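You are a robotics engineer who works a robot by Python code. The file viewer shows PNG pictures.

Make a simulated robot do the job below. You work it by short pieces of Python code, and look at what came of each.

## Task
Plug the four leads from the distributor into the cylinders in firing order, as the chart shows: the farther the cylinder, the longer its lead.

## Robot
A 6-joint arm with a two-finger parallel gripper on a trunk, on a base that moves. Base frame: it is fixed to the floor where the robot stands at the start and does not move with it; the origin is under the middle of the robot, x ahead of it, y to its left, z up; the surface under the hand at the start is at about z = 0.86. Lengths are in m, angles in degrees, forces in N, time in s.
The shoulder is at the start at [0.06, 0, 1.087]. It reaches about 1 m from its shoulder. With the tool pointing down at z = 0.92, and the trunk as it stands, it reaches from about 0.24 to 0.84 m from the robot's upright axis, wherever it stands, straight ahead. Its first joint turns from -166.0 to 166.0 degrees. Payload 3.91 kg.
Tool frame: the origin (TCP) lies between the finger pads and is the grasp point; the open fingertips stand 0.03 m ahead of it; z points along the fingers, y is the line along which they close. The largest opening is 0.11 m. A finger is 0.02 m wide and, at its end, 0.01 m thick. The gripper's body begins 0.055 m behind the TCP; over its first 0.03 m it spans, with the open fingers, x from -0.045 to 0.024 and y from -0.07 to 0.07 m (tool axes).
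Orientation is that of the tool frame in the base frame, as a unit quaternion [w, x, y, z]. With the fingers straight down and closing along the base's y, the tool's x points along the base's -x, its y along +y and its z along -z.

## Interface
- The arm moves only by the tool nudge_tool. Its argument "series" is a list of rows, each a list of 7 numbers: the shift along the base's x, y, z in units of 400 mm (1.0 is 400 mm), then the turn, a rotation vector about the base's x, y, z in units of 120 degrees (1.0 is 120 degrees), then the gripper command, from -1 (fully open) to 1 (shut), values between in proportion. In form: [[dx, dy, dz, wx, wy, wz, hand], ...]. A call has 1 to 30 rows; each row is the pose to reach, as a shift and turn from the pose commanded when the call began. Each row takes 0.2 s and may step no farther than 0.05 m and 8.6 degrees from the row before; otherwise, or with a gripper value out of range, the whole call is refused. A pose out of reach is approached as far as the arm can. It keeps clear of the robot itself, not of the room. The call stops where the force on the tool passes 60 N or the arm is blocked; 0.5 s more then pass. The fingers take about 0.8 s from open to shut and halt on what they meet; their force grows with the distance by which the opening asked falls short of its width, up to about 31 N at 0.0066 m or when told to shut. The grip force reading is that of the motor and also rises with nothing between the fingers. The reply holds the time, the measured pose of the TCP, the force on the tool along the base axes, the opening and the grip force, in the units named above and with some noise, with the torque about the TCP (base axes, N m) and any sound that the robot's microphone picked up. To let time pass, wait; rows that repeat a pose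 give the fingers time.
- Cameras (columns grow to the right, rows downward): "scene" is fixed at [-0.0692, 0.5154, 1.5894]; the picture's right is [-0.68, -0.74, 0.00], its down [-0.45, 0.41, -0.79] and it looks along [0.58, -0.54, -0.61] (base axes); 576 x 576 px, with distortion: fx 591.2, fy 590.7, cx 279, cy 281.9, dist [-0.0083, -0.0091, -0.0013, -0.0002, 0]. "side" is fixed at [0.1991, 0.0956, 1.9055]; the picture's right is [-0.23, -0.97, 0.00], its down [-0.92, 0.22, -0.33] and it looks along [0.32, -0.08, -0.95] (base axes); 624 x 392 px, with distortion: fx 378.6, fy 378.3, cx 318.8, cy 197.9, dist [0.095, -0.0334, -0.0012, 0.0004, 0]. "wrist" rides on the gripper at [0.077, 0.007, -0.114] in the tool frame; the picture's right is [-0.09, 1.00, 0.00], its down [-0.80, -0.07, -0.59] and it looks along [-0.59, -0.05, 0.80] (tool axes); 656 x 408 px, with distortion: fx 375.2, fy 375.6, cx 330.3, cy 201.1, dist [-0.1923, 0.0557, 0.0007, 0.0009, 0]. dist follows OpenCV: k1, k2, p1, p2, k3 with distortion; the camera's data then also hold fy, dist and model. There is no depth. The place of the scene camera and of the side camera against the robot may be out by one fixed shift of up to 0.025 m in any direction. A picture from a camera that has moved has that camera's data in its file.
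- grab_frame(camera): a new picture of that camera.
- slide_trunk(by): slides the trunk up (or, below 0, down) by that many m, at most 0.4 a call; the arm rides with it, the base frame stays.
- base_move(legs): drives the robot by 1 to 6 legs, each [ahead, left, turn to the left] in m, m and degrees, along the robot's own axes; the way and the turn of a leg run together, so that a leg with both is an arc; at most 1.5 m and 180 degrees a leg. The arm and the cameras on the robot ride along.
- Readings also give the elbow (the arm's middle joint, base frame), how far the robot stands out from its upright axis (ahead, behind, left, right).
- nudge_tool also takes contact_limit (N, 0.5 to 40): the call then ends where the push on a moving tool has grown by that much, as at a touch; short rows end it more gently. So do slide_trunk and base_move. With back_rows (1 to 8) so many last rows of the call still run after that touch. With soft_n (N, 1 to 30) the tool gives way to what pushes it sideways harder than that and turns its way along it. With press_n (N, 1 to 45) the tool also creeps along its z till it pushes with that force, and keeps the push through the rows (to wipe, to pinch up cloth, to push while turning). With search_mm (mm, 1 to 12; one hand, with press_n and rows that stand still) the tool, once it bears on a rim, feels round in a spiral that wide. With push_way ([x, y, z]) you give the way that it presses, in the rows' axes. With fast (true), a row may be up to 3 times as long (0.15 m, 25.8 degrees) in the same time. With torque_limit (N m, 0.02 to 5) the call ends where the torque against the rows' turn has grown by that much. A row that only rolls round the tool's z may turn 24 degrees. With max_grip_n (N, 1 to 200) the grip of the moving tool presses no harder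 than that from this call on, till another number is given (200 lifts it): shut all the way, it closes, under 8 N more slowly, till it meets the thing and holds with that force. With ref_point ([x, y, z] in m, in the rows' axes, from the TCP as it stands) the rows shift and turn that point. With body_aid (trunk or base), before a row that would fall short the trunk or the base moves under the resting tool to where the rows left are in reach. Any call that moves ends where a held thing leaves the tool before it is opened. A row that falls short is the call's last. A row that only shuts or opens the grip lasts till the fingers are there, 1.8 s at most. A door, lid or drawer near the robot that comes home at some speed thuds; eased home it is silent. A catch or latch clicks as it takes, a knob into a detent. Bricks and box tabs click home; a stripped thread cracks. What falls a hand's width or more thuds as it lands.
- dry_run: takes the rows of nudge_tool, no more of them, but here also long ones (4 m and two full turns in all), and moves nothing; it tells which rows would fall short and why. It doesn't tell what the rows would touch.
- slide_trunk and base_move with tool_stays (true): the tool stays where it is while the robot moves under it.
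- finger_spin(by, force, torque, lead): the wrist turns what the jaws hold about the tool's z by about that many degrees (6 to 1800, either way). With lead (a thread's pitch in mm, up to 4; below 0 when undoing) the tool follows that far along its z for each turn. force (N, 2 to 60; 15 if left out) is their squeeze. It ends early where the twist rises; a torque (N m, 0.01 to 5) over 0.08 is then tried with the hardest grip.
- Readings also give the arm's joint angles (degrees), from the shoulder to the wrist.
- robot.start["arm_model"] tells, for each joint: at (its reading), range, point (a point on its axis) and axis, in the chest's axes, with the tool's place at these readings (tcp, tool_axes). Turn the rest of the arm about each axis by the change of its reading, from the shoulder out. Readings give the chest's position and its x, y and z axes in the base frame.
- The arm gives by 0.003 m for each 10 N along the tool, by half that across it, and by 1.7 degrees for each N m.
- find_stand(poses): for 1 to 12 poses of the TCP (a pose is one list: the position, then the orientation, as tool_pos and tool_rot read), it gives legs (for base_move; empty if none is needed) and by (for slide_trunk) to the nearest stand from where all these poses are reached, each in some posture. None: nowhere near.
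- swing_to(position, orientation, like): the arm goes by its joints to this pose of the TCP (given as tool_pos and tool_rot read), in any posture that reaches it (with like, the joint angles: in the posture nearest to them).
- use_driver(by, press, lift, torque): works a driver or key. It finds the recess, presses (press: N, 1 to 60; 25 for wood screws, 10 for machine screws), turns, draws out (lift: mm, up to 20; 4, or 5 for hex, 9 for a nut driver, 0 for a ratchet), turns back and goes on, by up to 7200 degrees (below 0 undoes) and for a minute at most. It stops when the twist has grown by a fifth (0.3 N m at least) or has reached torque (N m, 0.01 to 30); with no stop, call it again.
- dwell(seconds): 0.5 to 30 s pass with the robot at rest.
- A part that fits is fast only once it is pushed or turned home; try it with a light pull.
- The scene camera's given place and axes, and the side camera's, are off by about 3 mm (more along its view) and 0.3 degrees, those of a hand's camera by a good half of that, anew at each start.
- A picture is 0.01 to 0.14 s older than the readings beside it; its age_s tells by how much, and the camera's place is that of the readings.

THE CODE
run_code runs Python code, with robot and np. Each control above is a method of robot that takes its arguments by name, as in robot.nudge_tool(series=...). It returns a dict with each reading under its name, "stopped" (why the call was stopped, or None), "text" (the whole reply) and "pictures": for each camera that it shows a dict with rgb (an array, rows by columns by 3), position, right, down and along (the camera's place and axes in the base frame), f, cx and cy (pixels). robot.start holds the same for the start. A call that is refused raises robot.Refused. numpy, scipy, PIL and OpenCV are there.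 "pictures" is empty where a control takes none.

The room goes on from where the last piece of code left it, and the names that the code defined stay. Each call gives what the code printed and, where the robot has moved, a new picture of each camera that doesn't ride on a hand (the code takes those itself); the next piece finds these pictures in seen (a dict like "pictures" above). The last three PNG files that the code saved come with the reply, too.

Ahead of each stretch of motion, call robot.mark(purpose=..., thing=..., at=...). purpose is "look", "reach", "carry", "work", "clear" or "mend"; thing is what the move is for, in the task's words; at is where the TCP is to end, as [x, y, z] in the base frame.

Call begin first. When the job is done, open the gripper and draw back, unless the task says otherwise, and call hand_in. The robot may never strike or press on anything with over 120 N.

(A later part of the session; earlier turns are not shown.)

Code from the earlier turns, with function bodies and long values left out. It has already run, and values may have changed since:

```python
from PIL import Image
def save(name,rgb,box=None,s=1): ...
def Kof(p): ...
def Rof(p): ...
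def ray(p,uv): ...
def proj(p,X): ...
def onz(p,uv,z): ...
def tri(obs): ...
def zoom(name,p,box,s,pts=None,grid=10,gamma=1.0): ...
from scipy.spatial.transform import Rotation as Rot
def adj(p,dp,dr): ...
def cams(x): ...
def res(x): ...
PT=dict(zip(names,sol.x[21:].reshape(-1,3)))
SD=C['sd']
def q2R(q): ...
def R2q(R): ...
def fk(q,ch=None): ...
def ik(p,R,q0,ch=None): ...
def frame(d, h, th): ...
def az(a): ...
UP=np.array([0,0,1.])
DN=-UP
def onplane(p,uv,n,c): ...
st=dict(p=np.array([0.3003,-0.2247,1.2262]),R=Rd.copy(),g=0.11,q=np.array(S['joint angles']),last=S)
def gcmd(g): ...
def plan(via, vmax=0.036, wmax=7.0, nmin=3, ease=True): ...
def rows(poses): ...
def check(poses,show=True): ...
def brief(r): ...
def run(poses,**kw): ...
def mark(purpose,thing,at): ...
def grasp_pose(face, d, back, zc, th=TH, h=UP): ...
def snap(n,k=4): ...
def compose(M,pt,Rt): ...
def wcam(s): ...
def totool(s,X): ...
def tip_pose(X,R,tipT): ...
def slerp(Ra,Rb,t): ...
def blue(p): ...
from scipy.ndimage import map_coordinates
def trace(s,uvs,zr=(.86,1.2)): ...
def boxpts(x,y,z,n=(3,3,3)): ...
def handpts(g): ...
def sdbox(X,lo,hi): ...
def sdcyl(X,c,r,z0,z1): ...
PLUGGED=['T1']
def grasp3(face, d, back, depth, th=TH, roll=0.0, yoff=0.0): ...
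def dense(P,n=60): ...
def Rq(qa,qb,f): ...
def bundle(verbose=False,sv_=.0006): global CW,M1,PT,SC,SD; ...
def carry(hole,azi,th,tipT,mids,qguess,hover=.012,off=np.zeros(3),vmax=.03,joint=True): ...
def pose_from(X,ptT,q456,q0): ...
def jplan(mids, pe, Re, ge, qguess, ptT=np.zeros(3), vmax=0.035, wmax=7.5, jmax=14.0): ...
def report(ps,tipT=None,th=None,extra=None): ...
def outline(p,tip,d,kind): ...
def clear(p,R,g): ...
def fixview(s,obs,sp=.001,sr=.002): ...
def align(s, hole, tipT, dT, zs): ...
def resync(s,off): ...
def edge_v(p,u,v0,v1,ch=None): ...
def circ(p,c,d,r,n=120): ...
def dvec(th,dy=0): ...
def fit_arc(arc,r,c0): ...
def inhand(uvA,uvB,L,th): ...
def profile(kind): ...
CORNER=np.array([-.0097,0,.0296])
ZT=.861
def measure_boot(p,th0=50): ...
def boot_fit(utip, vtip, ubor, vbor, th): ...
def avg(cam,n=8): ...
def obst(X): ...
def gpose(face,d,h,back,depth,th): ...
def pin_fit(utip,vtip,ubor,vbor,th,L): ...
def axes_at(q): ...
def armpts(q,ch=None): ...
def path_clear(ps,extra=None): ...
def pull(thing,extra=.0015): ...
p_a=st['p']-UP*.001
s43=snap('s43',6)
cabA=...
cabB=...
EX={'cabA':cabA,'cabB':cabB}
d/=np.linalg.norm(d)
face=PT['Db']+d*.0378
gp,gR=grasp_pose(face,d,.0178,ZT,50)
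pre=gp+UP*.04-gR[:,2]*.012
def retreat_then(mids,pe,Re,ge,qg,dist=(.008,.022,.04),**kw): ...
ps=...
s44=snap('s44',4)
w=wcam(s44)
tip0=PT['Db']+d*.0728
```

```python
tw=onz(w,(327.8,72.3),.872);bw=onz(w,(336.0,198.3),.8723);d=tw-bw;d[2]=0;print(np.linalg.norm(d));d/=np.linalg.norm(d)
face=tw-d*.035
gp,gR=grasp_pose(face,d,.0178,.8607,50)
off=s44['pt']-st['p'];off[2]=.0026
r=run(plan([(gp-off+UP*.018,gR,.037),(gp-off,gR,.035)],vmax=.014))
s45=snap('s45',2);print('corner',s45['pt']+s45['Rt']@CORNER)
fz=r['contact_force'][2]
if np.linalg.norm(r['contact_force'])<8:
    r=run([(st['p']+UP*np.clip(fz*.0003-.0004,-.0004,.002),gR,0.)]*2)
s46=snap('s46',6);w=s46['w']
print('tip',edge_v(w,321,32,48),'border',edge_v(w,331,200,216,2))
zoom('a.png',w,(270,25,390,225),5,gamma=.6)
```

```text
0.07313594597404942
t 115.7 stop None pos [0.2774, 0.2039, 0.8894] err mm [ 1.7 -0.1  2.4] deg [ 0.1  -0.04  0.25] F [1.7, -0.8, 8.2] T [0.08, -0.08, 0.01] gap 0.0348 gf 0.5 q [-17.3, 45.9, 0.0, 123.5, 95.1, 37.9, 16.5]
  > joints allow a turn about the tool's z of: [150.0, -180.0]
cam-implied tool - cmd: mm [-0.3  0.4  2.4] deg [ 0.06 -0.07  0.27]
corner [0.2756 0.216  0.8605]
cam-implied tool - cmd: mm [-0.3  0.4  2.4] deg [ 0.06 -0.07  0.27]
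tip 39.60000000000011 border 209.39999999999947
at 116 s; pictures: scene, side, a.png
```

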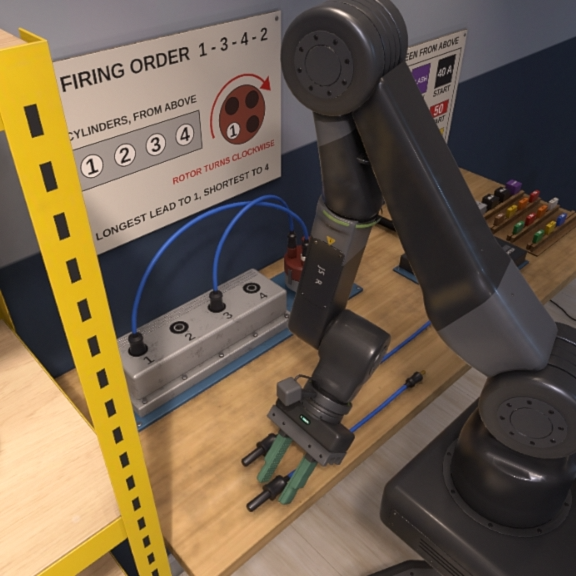

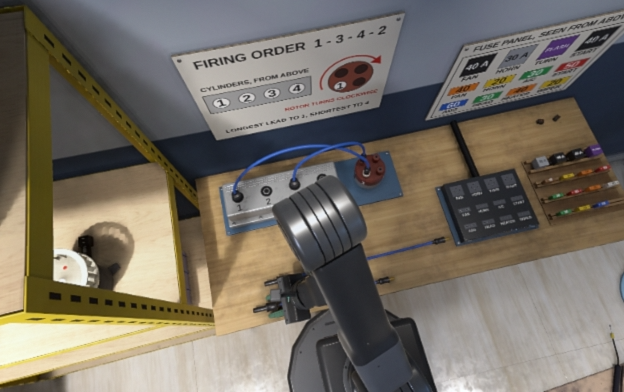

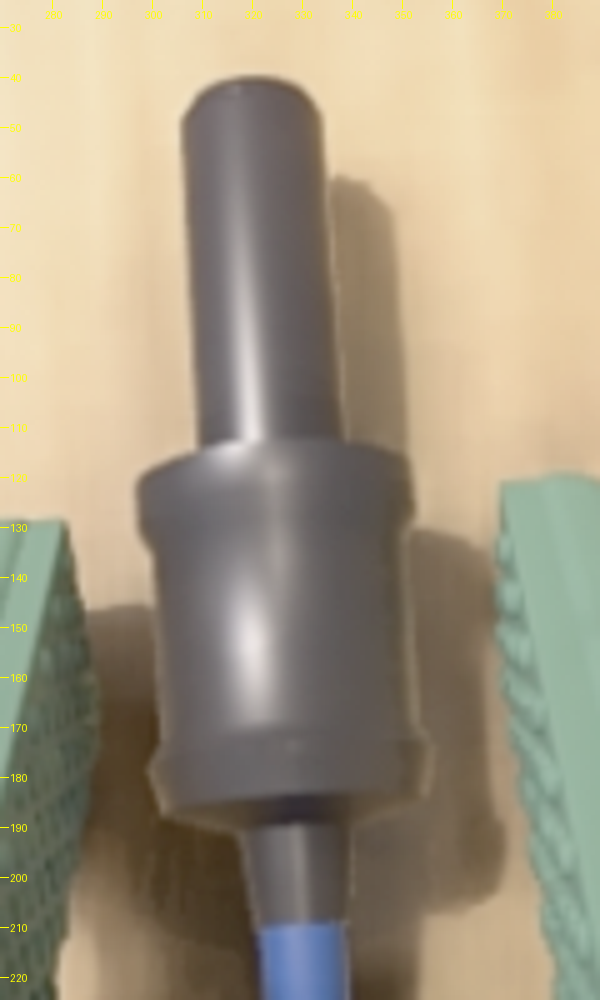

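```python
r=run([(st['p']+UP*.0021,gR,0.)]*2)
s46=snap('s46',6);w=s46['w']
vt,vb=edge_v(w,321,32,48),edge_v(w,331,200,216,2);print('tip',vt,'border',vb)
def mid_u(p,v,u0,u1,ch=None):
    a=p['rgb'].astype(float);a=a.mean(2) if ch is None else a[...,ch]
    us=np.arange(u0,u1,.1);f=np.mean([map_coordinates(a,[np.full_like(us,v+k),us],order=3) for k in(-1,0,1)],0);g=np.abs(np.gradient(f));h=len(us)//2
    return (us[g[:h].argmax()]+us[h+g[h:].argmax()])/2
ut,ub=mid_u(w,52,302,341),mid_u(w,203,318,346);print(ut,ub)
U=np.array([302,304,306,308,343,345,347,349,332,335,338]);print(fit_arc(np.array([(u,edge_v(w,u,106,121)) for u in U]),.0118,np.array([.011,0,.033])))
zoom('a.png',w,(270,25,390,225),5,gamma=.6)
th=49.3;tipT,dT=boot_fit(ut,vt,ub+.2,vb,th);print(tipT,dT)
off=s46['pt']-st['p']
RI=frame(DN,az(155),th);pe=tip_pose(PT['C4']+UP*.008-off,RI,tipT)
t0=st['p']+st['R']@tipT
ps=jplan([(t0+[.006,-.012,.04],(.08,0.1,.06),0),([.37,.19,.965],(.45,.5,.45),0),([.475,.095,.98],(.78,.8,.78),0),([.545,.028,.973],(.95,.95,.95),0)],pe,RI,0.,[-12,35,0,120,-110,33,145],tipT,vmax=.028,jmax=12)
report(ps,tipT,th,extra=EX)
for a in(145,155):
    R=frame(DN,az(a),th);p=tip_pose(PT['C4']-UP*.041,R,tipT);print(a,ik(p,R,np.array([-12,35,0,120,-110,33,145.]))[0].round(),clear(p+UP*.006,R,.034))
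```

```text
t 116.2 stop None pos [0.2773, 0.2054, 0.8894] err mm [1.6 1.4 0.3] deg [ 0.02 -0.06  0.07] F [1.1, -0.6, 3.4] T [0.0, -0.09, -0.04] gap 0.0213 gf 31.1 q [-17.2, 45.9, 0.0, 123.6, 95.2, 38.0, 16.3]
  > joints allow a turn about the tool's z of: [150.0, -190.0]
cam-implied tool - cmd: mm [-0.1 -0.7  0.5] deg [ 0.08 -0.02  0.28]
tip 39.2000000000001 border 209.09999999999948
321.05000000000433 330.3500000000028
(array([325.6458, 120.3487,  49.3364]), np.float64(0.18167402125619958))
[0.0368 0.0001 0.0551] [0.7581 0.0078 0.6521]
22 rows; q min [ -39.   19.    0.  115. -125.   30.   17.] max [ -8.  44.   0. 124.  93.  38. 152.] end [  -8.   34.    0.  120. -125.   30.  152.] max step [ 6.  5.  0.  2. 12.  0.  8.]
wrist min [0.2768 0.0656 1.0538] max [0.4111 0.1652 1.2292]
closest [('b:cabB', 6, 21), ('f:table', 7, 0), ('f:cabB', 27, 19), ('b:cabA', 38, 19), ('f:cover', 44, 21), ('f:plugC3', 45, 21), ('b:table', 47, 0), ('b:plugC3', 60, 21)]
[[   0.2775    0.2657    0.8782    0.0172   91.       -1.       93.       38.       17.    ]
 [   0.2826    0.2559    0.9101    0.0491  101.       -3.       79.       37.       23.    ]
 [   0.296     0.2418    0.9302    0.0692  112.      -10.       59.       36.       35.    ]
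 [   0.3186    0.2257    0.9464    0.0854  122.      -21.       38.       36.       49.    ]
 [   0.3476    0.2066    0.9586    0.0976  129.      -34.       14.       35.       65.    ]
 [   0.3776    0.1837    0.9669    0.1059  135.      -48.       -9.       34.       81.    ]
 [   0.4097    0.1556    0.9737    0.1127  143.      -61.      -33.       33.       95.    ]
 [   0.445     0.123     0.9786    0.084   151.      -72.      -57.       32.      110.    ]
 [   0.4838    0.0866    0.9799    0.052   159.      -81.      -81.       31.      125.    ]
 [   0.5273    0.0432    0.9762    0.0302  163.      -87.     -105.       31.      139.    ]
 [   0.5623    0.016     0.9591    0.0131  130.      -90.     -122.       30.      150.    ]]
145 [ -13.   42.    0.  118. -115.   38.  156.] [[('cover', 1.3), ('plugC3', 18.7)], [('plugC3', 20.9), ('cover', 44.0)]]
155 [  -6.   41.    0.  120. -135.   34.  162.] [[('cover', 1.3), ('plugC3', 24.2)], [('plugC3', 30.5), ('cover', 44.1)]]
at 116 s; pictures: scene, side, a.png
```

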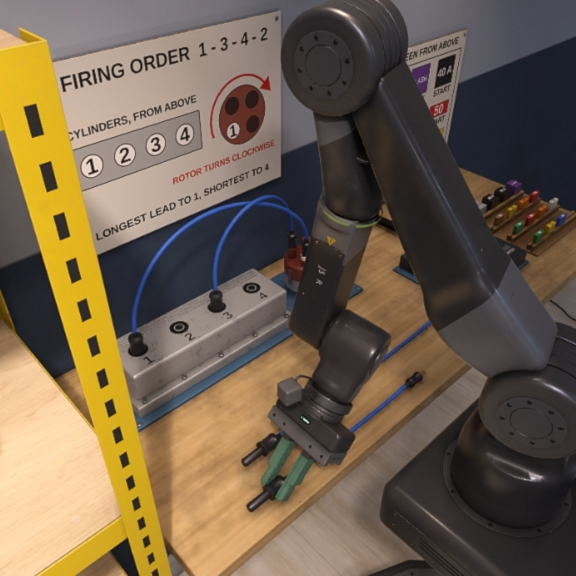

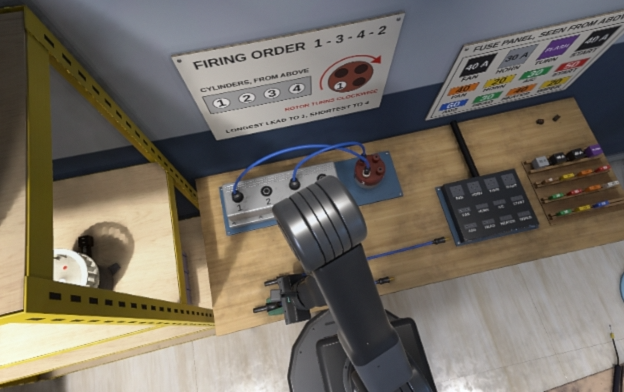

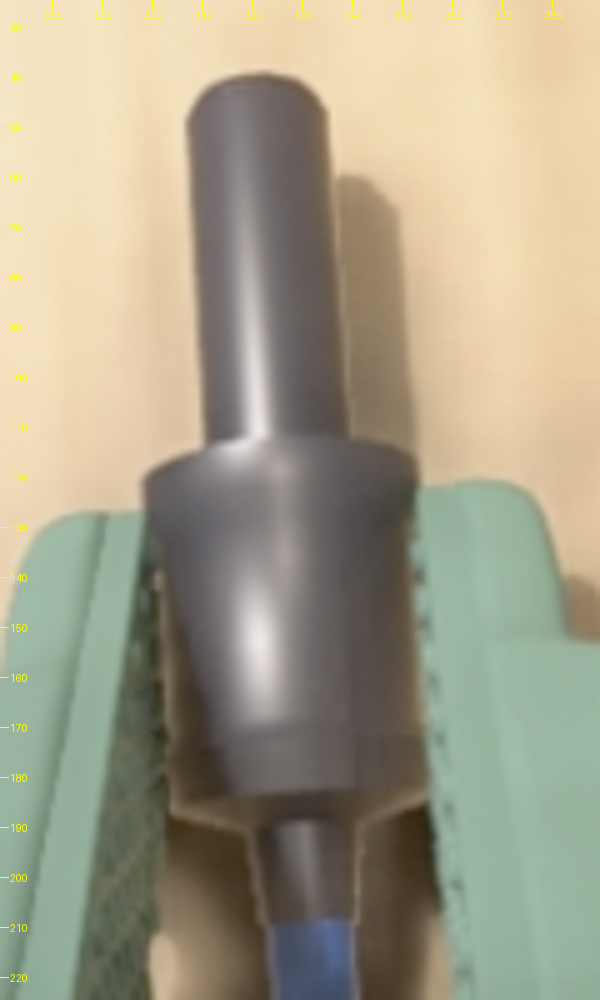

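```python
mark('carry','boot of the shortest lead to cylinder 4',pe-UP*.043)
r=run(ps)
s47=snap('s47',6)
w=wcam(s47);tw=s47['pt']+s47['Rt']@tipT;dw=s47['Rt']@dT;print((tw-PT['C4'])*1000,dw)
print('tip',edge_v(s47['w'],321,36,48),'border',edge_v(s47['w'],331,202,216,2))
zoom('a.png',s47['w'],(275,0,370,75),11,gamma=.55,pts=np.vstack([proj(w,[PT['C4']])]))
zoom('b.png',s47['w'],(0,0,656,408),2,grid=20,gamma=.7,pts=np.vstack([outline(w,tw,dw,'b'),proj(w,[PT['T2'],PT['T4'],PT['C4']])]))
```

```text
t 121.1 stop None pos [0.5524, 0.0222, 1.0182] err mm [0.5 2.3 1.8] deg [ 0.04 -0.01 -0.03] F [0.3, -0.2, -1.9] T [0.05, 0.09, 0.0] gap 0.0213 gf 31.0 q [-8.2, 33.6, 0.0, 120.0, -124.0, 30.0, 151.0]
  > joints allow a turn about the tool's z of: [20.0, -320.0]
cam-implied tool - cmd: mm [-0.3  1.4  2.5] deg [-0.05 -0.06 -0.05]
[-0.0635  2.1052 10.0478] [ 0.0043  0.0062 -1.    ]
tip 36.70000000000001 border 209.39999999999958
at 122 s; pictures: scene, side, a.png, b.png
```

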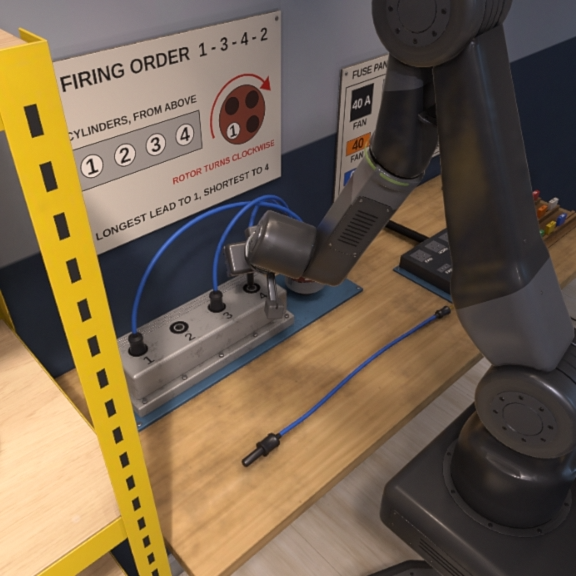

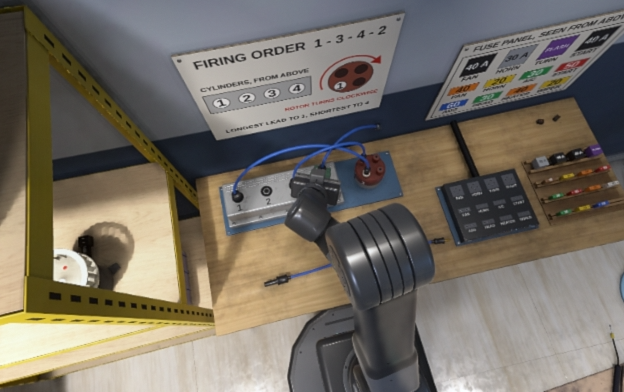

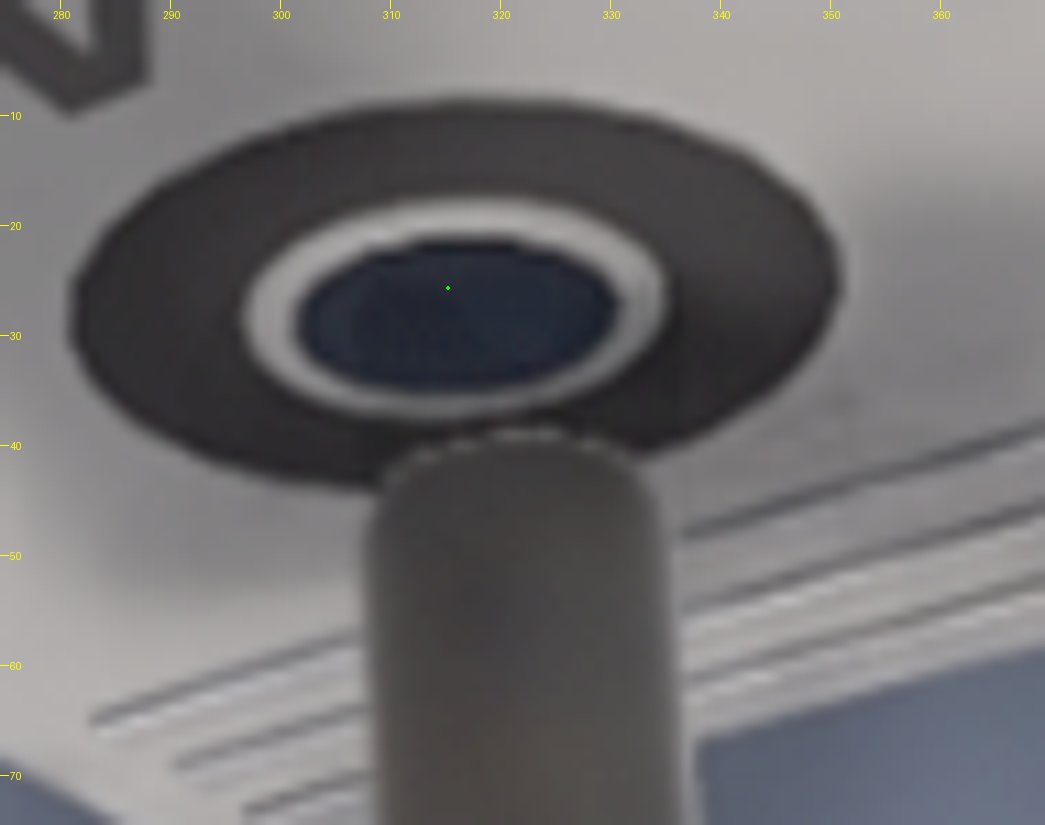

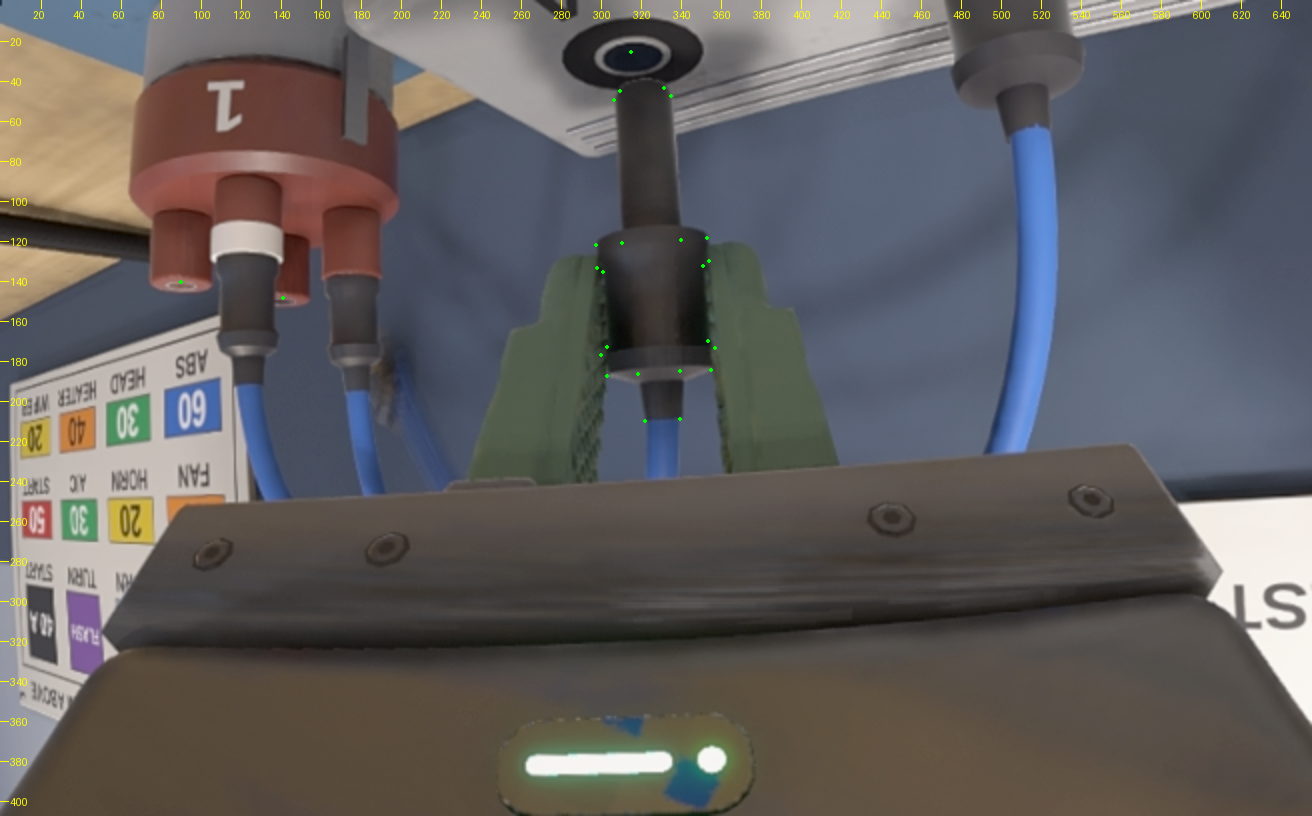

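```python
import time
ims=[]
for k in range(6):
    a=robot.grab_frame(camera='side')['pictures']['side'];b=robot.grab_frame(camera='wrist')['pictures']['wrist']
    ims.append((Image.fromarray(a['rgb']).crop((290,100,410,220)).resize((360,360),Image.BICUBIC),Image.fromarray(b['rgb']).crop((0,0,330,260)).resize((360,284),Image.BICUBIC)));time.sleep(.45)
im=Image.new('RGB',(1080,720));im2=Image.new('RGB',(1080,568))
for k,(a,b) in enumerate(ims): im.paste(a,(k%3*360,k//3*360));im2.paste(b,(k%3*360,k//3*284))
im.save('a.png');im2.save('b.png')
```

```text
at 122 s; pictures: a.png, b.png
```

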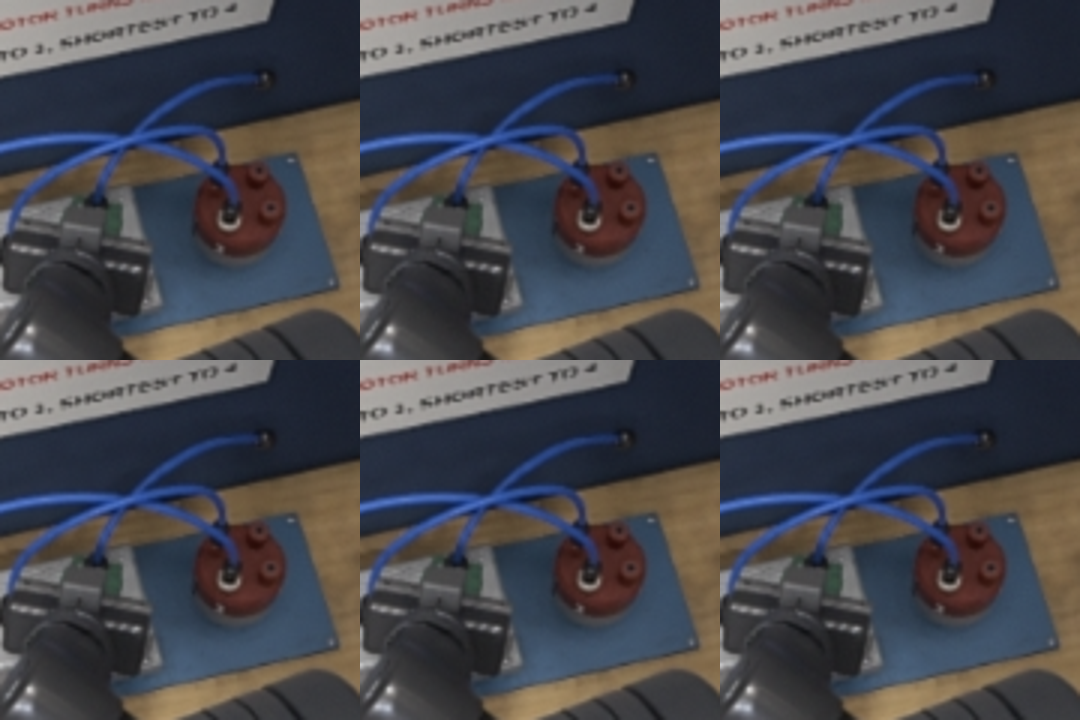

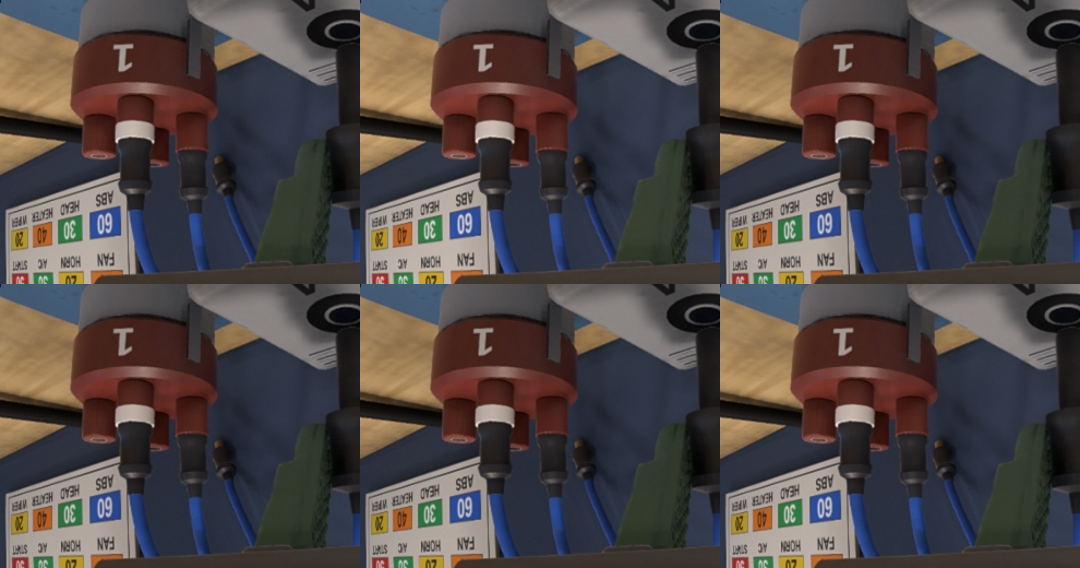

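```python
s48=snap('s48',8)
s48f=fixview(s48,dict(C4=(316.0,28.2),T2=(90,142.3)));w=wcam(s48f)
zoom('a.png',s48['w'],(160,120,260,260),7,gamma=.5)
zoom('b.png',s48['sd'],(305,112,395,182),12,gamma=.55)
zoom('c.png',s48['sc'],(225,180,335,270),9,gamma=.6)
```

```text
cam-implied tool - cmd: mm [-0.3  1.5  2.6] deg [-0.05 -0.05 -0.06]
view fix mm [ 0.  -0.3 -1.4] deg [0.01 0.01 0.03] res [-0.2 -0.1  0.2 -0.1]
at 122 s; pictures: a.png, b.png, c.png
```

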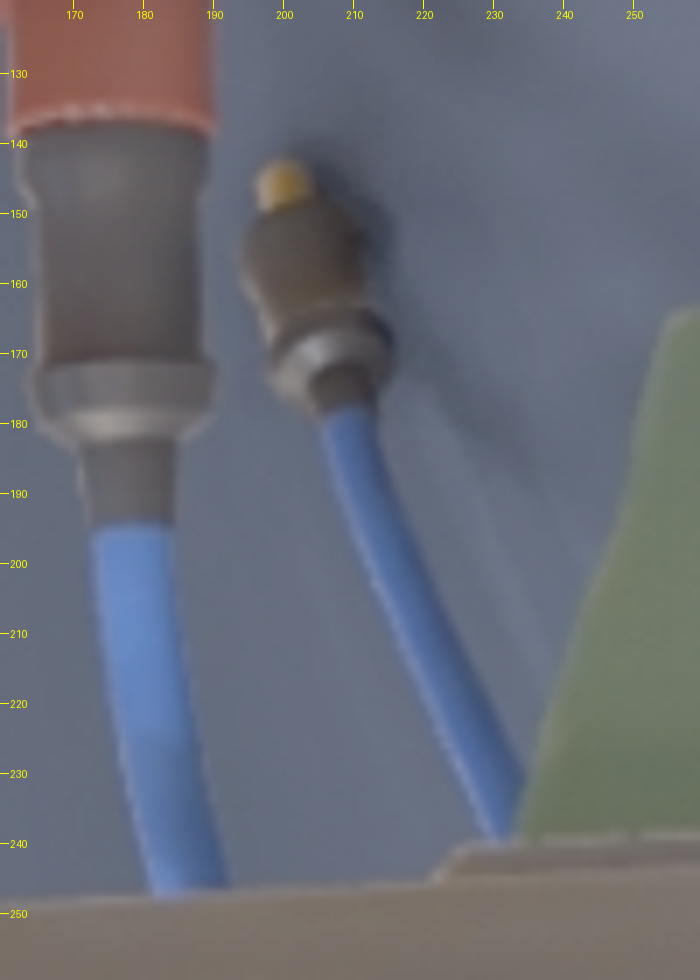

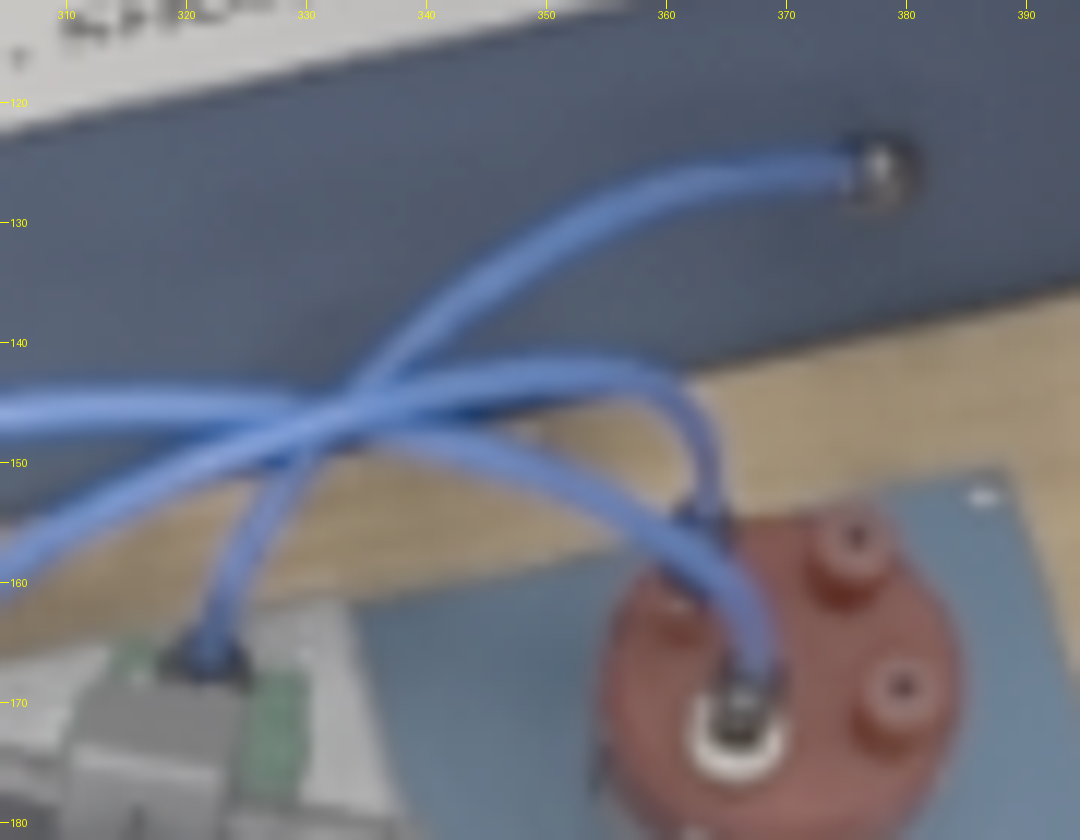

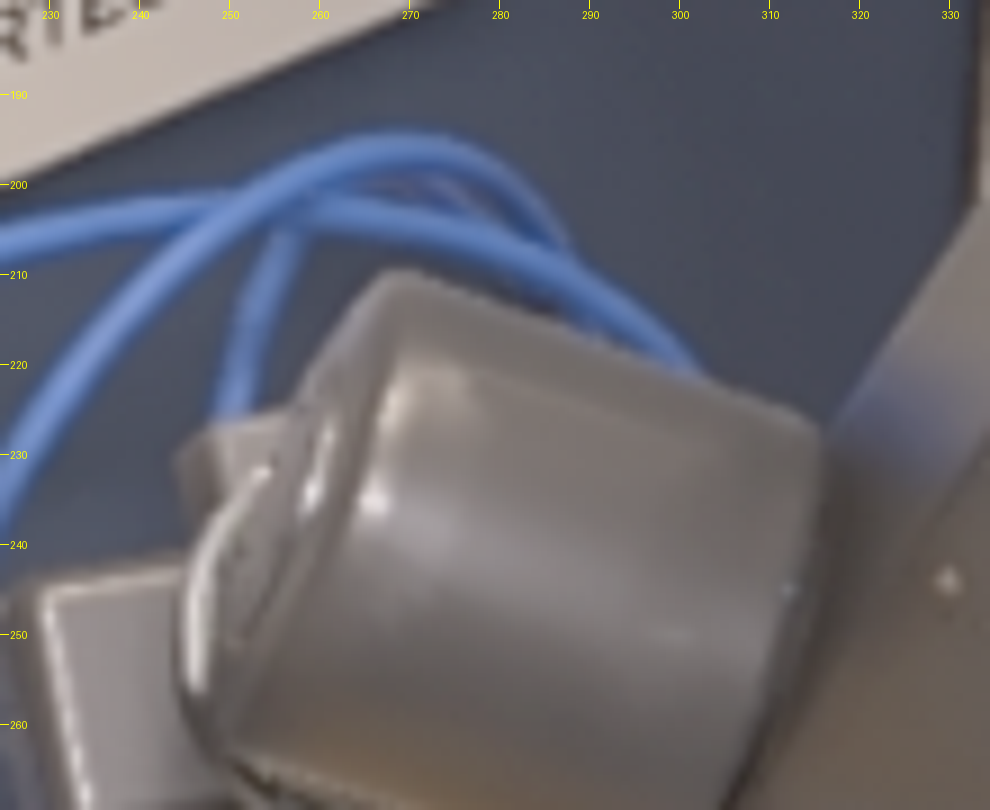

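```python
b,e=tri([(w,(209.3,178.3)),(SD,(375.3,125.8))]);print('border',b,e)
a,e=tri([(w,(200.2,146)),(SD,(378.3,126.5))]);print('tip',a,e,np.linalg.norm(a-b),(a-b)/np.linalg.norm(a-b))
for uv in[(215,200),(223,220),(232,237)]:
    B=blue(s48['sd']);o,dr=ray(w,uv);X=o+np.outer(np.arange(.15,.35,.001),dr);q=proj(SD,X);v=map_coordinates(B,[q[:,1],q[:,0]],order=1)
    print(uv,[X[i].round(3).tolist() for i in range(3,len(v)-3) if v[i]>25 and v[i]==v[max(0,i-8):i+9].max()])
trace(s48,[(251,222),(255,209),(272,200)],(1.0,1.2))
print('wall by table edge',onz(SD,(380,137.8),.861),onz(SD,(340,145),.861))
```

```text
border [ 0.671  -0.1638  0.9827] [array([-0.6, -0.1]), array([-0.2, -0.1])]
tip [ 0.6826 -0.1834  0.9481] [array([2. , 0.4]), array([0.5, 0.4])] 0.0414126618952211 [ 0.2794 -0.4728 -0.8357]
(215, 200) [[0.592, -0.077, 1.013], [0.614, -0.099, 1.01], [0.662, -0.147, 1.004]]
(223, 220) [[0.591, -0.07, 1.026], [0.612, -0.09, 1.025], [0.654, -0.132, 1.022]]
(232, 237) [[0.59, -0.063, 1.036], [0.609, -0.08, 1.036], [0.647, -0.116, 1.036]]
(251, 222) [[0.606, -0.024, 1.049], [0.574, 0.001, 1.074]]
(255, 209) [[0.589, -0.02, 1.084], [0.552, 0.01, 1.112]]
(272, 200) [[0.641, -0.105, 1.047], [0.586, -0.056, 1.089], [0.566, -0.038, 1.104]]
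wall by table edge [ 0.69   -0.2033  0.861 ] [ 0.6951 -0.0772  0.861 ]
at 122 s; pictures: none, as the robot has not moved
```

```python
p0_,R0_=st['p'].copy(),st['R'].copy();tc=p0_+R0_@tipT
def leaned(deg,a=225):
    R=Rot.from_rotvec(np.cross(UP,az(a))*np.radians(deg)).as_matrix()@R0_;return (tc-R@tipT,R,0.)
ps=[leaned(k) for k in(2,5,8,10,11)]
report(ps,extra=EX)
mark('mend','free end of the shortest lead, off the wall',ps[-1][0])
r=run(ps)
time.sleep(1.0)
s49=snap('s49',2)
zoom('a.png',s49['sd'],(295,112,405,192),9,gamma=.55)
zoom('b.png',s49['w'],(0,0,400,300),3,gamma=.6)
```

```text
5 rows; q min [  -6.   33.    0.  121. -153.   30.  157.] max [  -0.   34.    0.  123. -130.   32.  180.] end [  -0.   34.    0.  123. -153.   32.  180.] max step [2. 0. 0. 1. 8. 1. 8.]
wrist min [0.3852 0.0598 1.1351] max [0.4062 0.0808 1.1479]
closest [('b:cabB', 7, 0), ('f:cabB', 34, 0), ('f:cover', 40, 4), ('b:cabA', 41, 0), ('f:plugC3', 47, 0), ('b:plugC3', 62, 0), ('f:cabA', 78, 0), ('f:plugT1', 79, 4)]
t 123.2 stop None pos [0.5471, 0.014, 1.0165] err mm [3.7 2.6 2.4] deg [-1.84  2.07 -0.15] F [-0.1, 0.5, -0.5] T [0.06, 0.02, 0.0] gap 0.0213 gf 30.9 q [-2.4, 33.1, 0.0, 121.7, -145.0, 30.1, 172.0]
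  > out of reach, approached as far as the arm can: row 5 (row 5: joint 6 at its end (1 is at the shoulder); short by 0.004 m and 2.0 degrees)
  > joints allow a turn about the tool's z of: [0.0, -340.0]
cam-implied tool - cmd: mm [2.2 2.3 4. ] deg [-1.92  2.2  -0.23]
at 125 s; pictures: scene, side, a.png, b.png
```

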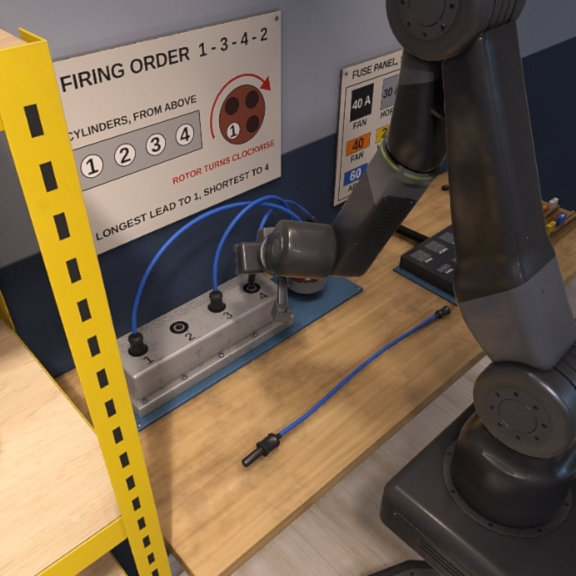

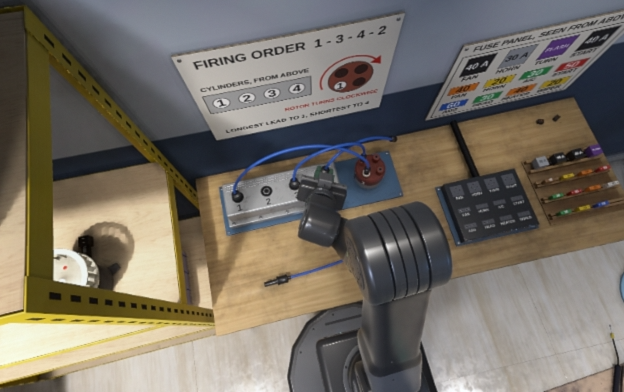

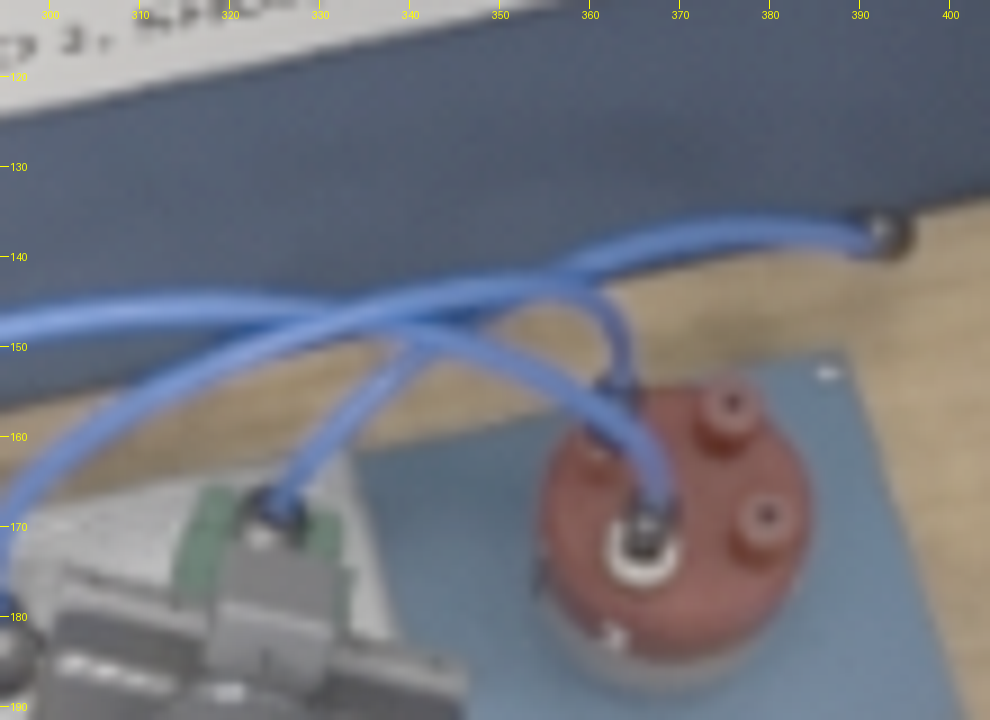

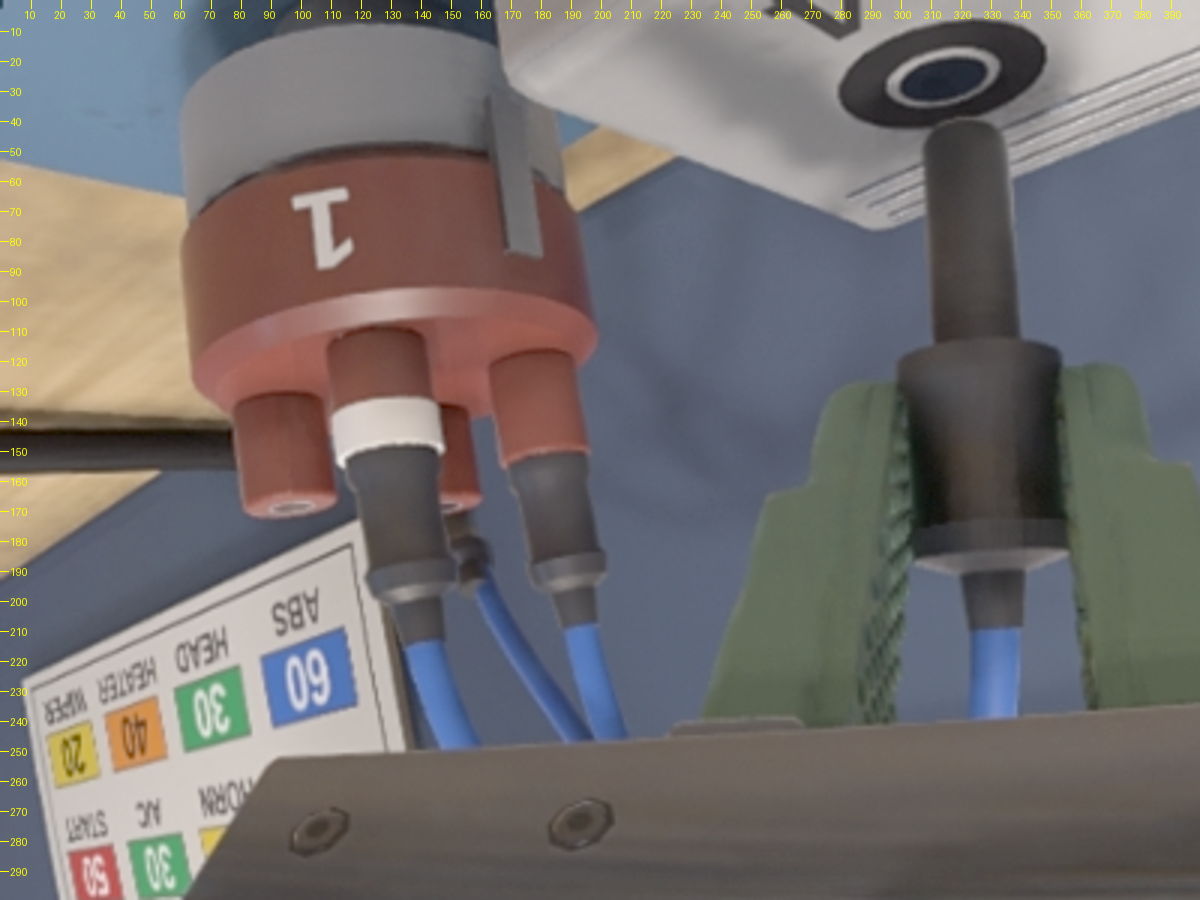

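```python
b,e=tri([(wcam(s49),(160.3,194.5)),(SD,(390.3,137.7))]);print('border',b,e)
off=s48['pt']-p0_
st['p']=s49['pt']-off;st['R']=s49['Rt'].copy()
s49f=fixview(s49,dict(C4=(314.2,25.0),T2=(96.8,168.6)))
pe,Re,_=align(s49f,PT['C4'],tipT,dT,[.006])[0]
ps=plan([(pe,Re,0.)],vmax=.004,wmax=2.0)
mark('carry','boot of the shortest lead to cylinder 4',pe-UP*.041)
r=run(ps)
time.sleep(.6)
s50=snap('s50',3)
w=wcam(s50);tw=s50['pt']+s50['Rt']@tipT;dw=s50['Rt']@dT;print((tw-PT['C4'])*1000,dw)
zoom('a.png',s50['sd'],(295,112,405,192),8,gamma=.55)
zoom('b.png',s50['w'],(275,0,370,75),11,gamma=.55,pts=proj(w,[PT['C4']]))
```

```text
border [ 0.6275 -0.1919  0.9838] [array([-3.2, -0. ]), array([-0.7, -0.6])]
view fix mm [ 0.4 -0.1 -0.9] deg [ 0.07 -0.01 -0.01] res [-0.   0.2 -0.  -0.3]
tip - hole mm [0.4 0.8 9.8] lean deg [-6.3  5.8  0. ]
t 126.1 stop None pos [0.5528, 0.0212, 1.0152] err mm [0.9 2.9 2.1] deg [ 0.29 -0.56 -0.1 ] F [0.6, -1.1, -0.6] T [0.09, -0.01, 0.03] gap 0.0213 gf 31.7 q [-8.1, 34.0, 0.0, 120.3, -125.1, 30.9, 152.4]
  > joints allow a turn about the tool's z of: [20.0, -320.0]
cam-implied tool - cmd: mm [-1.2  1.5  3.2] deg [ 0.14 -0.56 -0.04]
[-0.7079  0.2085  7.6361] [ 0.0099  0.0016 -0.9999]
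at 127 s; pictures: scene, side, a.png, b.png
```

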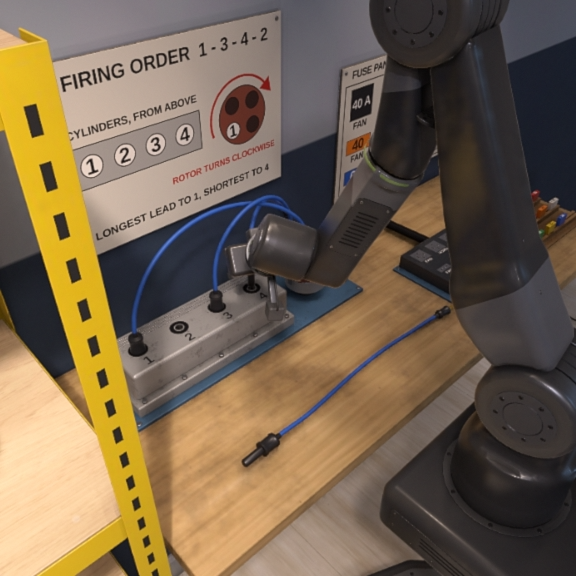

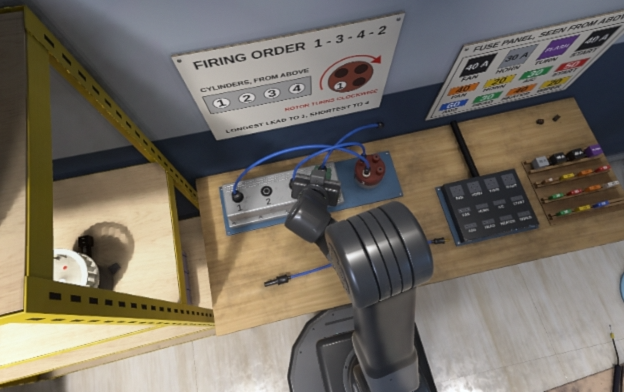

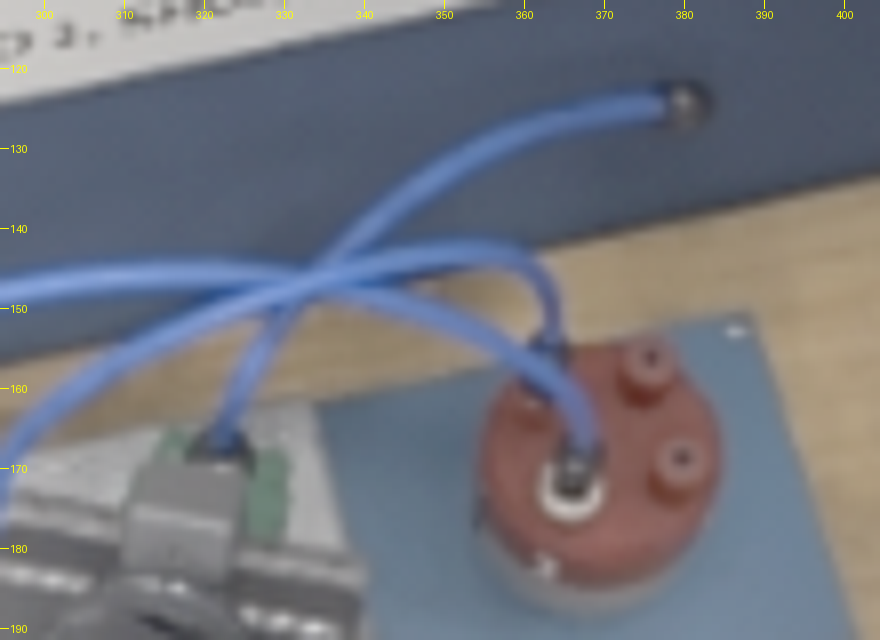

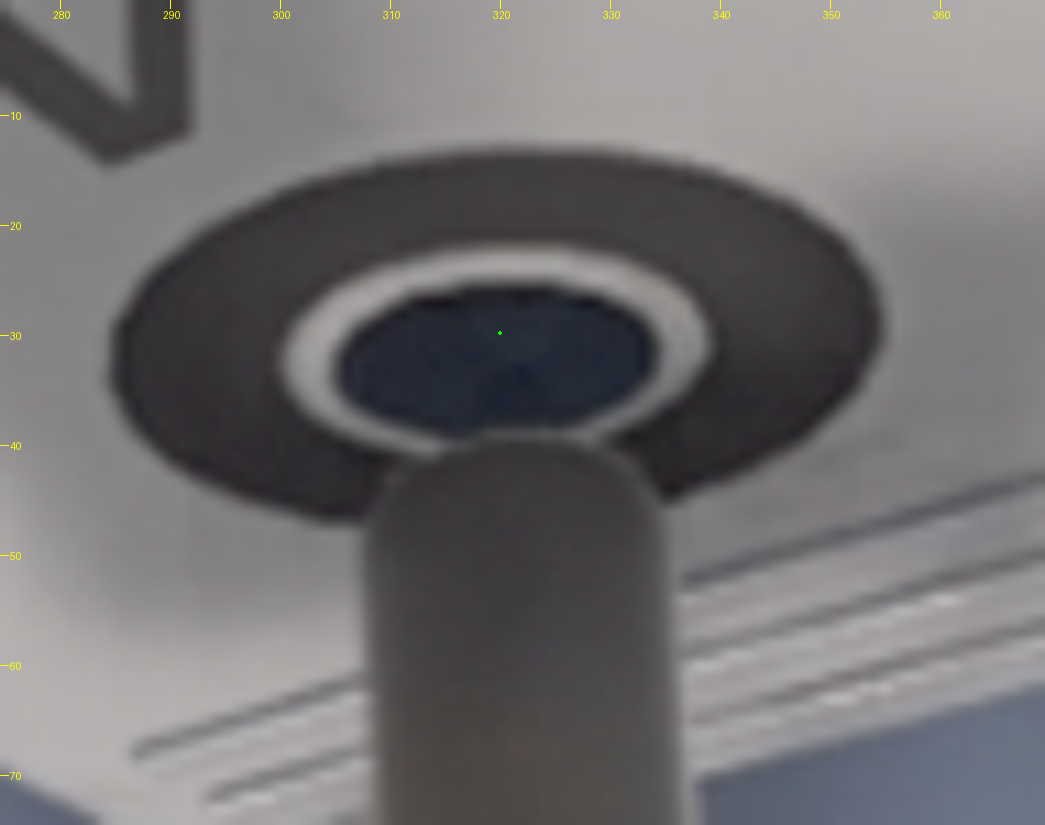

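```python
s50f=fixview(s50,dict(C4=(319.6,32.4)))
ps=align(s50f,PT['C4'],tipT,dT,[.003,.0005,-.0015,-.004,-.007])
mark('work','press the shortest lead into cylinder 4',ps[-1][0]-UP*.028)
r=run(ps,contact_limit=5)
if not r['stopped']:
    p_a=st['p'].copy();R_=st['R']
    r=run([(p_a-UP*z,R_,0.) for z in (.004,.009,.014,.019,.024,.028,.031,.0335,.035)],contact_limit=28)
    if 'snap' in r['text']: r=pull('the shortest lead at cylinder 4',.002)
time.sleep(.5)
s51=snap('s51',6)
tw=s51['pt']+s51['Rt']@tipT;print((tw-PT['C4'])*1000,s51['Rt']@dT)
zoom('a.png',s51['w'],(60,60,400,260),3,gamma=.55)
zoom('b.png',s51['sd'],(305,112,405,192),10,gamma=.55)
```

```text
view fix mm [-0.4  0.4 -1. ] deg [0.01 0.01 0.  ] res [ 0.  -0.1]
tip - hole mm [-1.1  0.6  6.7] lean deg [-0.1  0.6  0. ]
t 128.6 stop stopped in row 5: the force on the tool changed by as much as was asked; the commanded pose now lies on the row's line, as far along as the tool got pos [0.5532, 0.0214, 1.005] err mm [-0.4  3.6  5.4] deg [ 0.11 -0.53 -0.04] F [-1.6, -0.7, 0.2] T [0.02, 0.12, -0.03] gap 0.0213 gf 31.0 q [-8.1, 35.4, 0.0, 120.0, -125.7, 31.4, 152.9]
  > joints allow a turn about the tool's z of: [20.0, -320.0]
  > stopped in row 5: the force on the tool changed by as much as was asked; the commanded pose now lies on the row's line, as far along as the tool got
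cam-implied tool - cmd: mm [-1.4  2.3  7.1] deg [-0.1  -0.58 -0.13]
[ 0.2442  0.024  -2.1008] [ 0.0006 -0.0044 -1.    ]
at 129 s; pictures: scene, side, a.png, b.png
```

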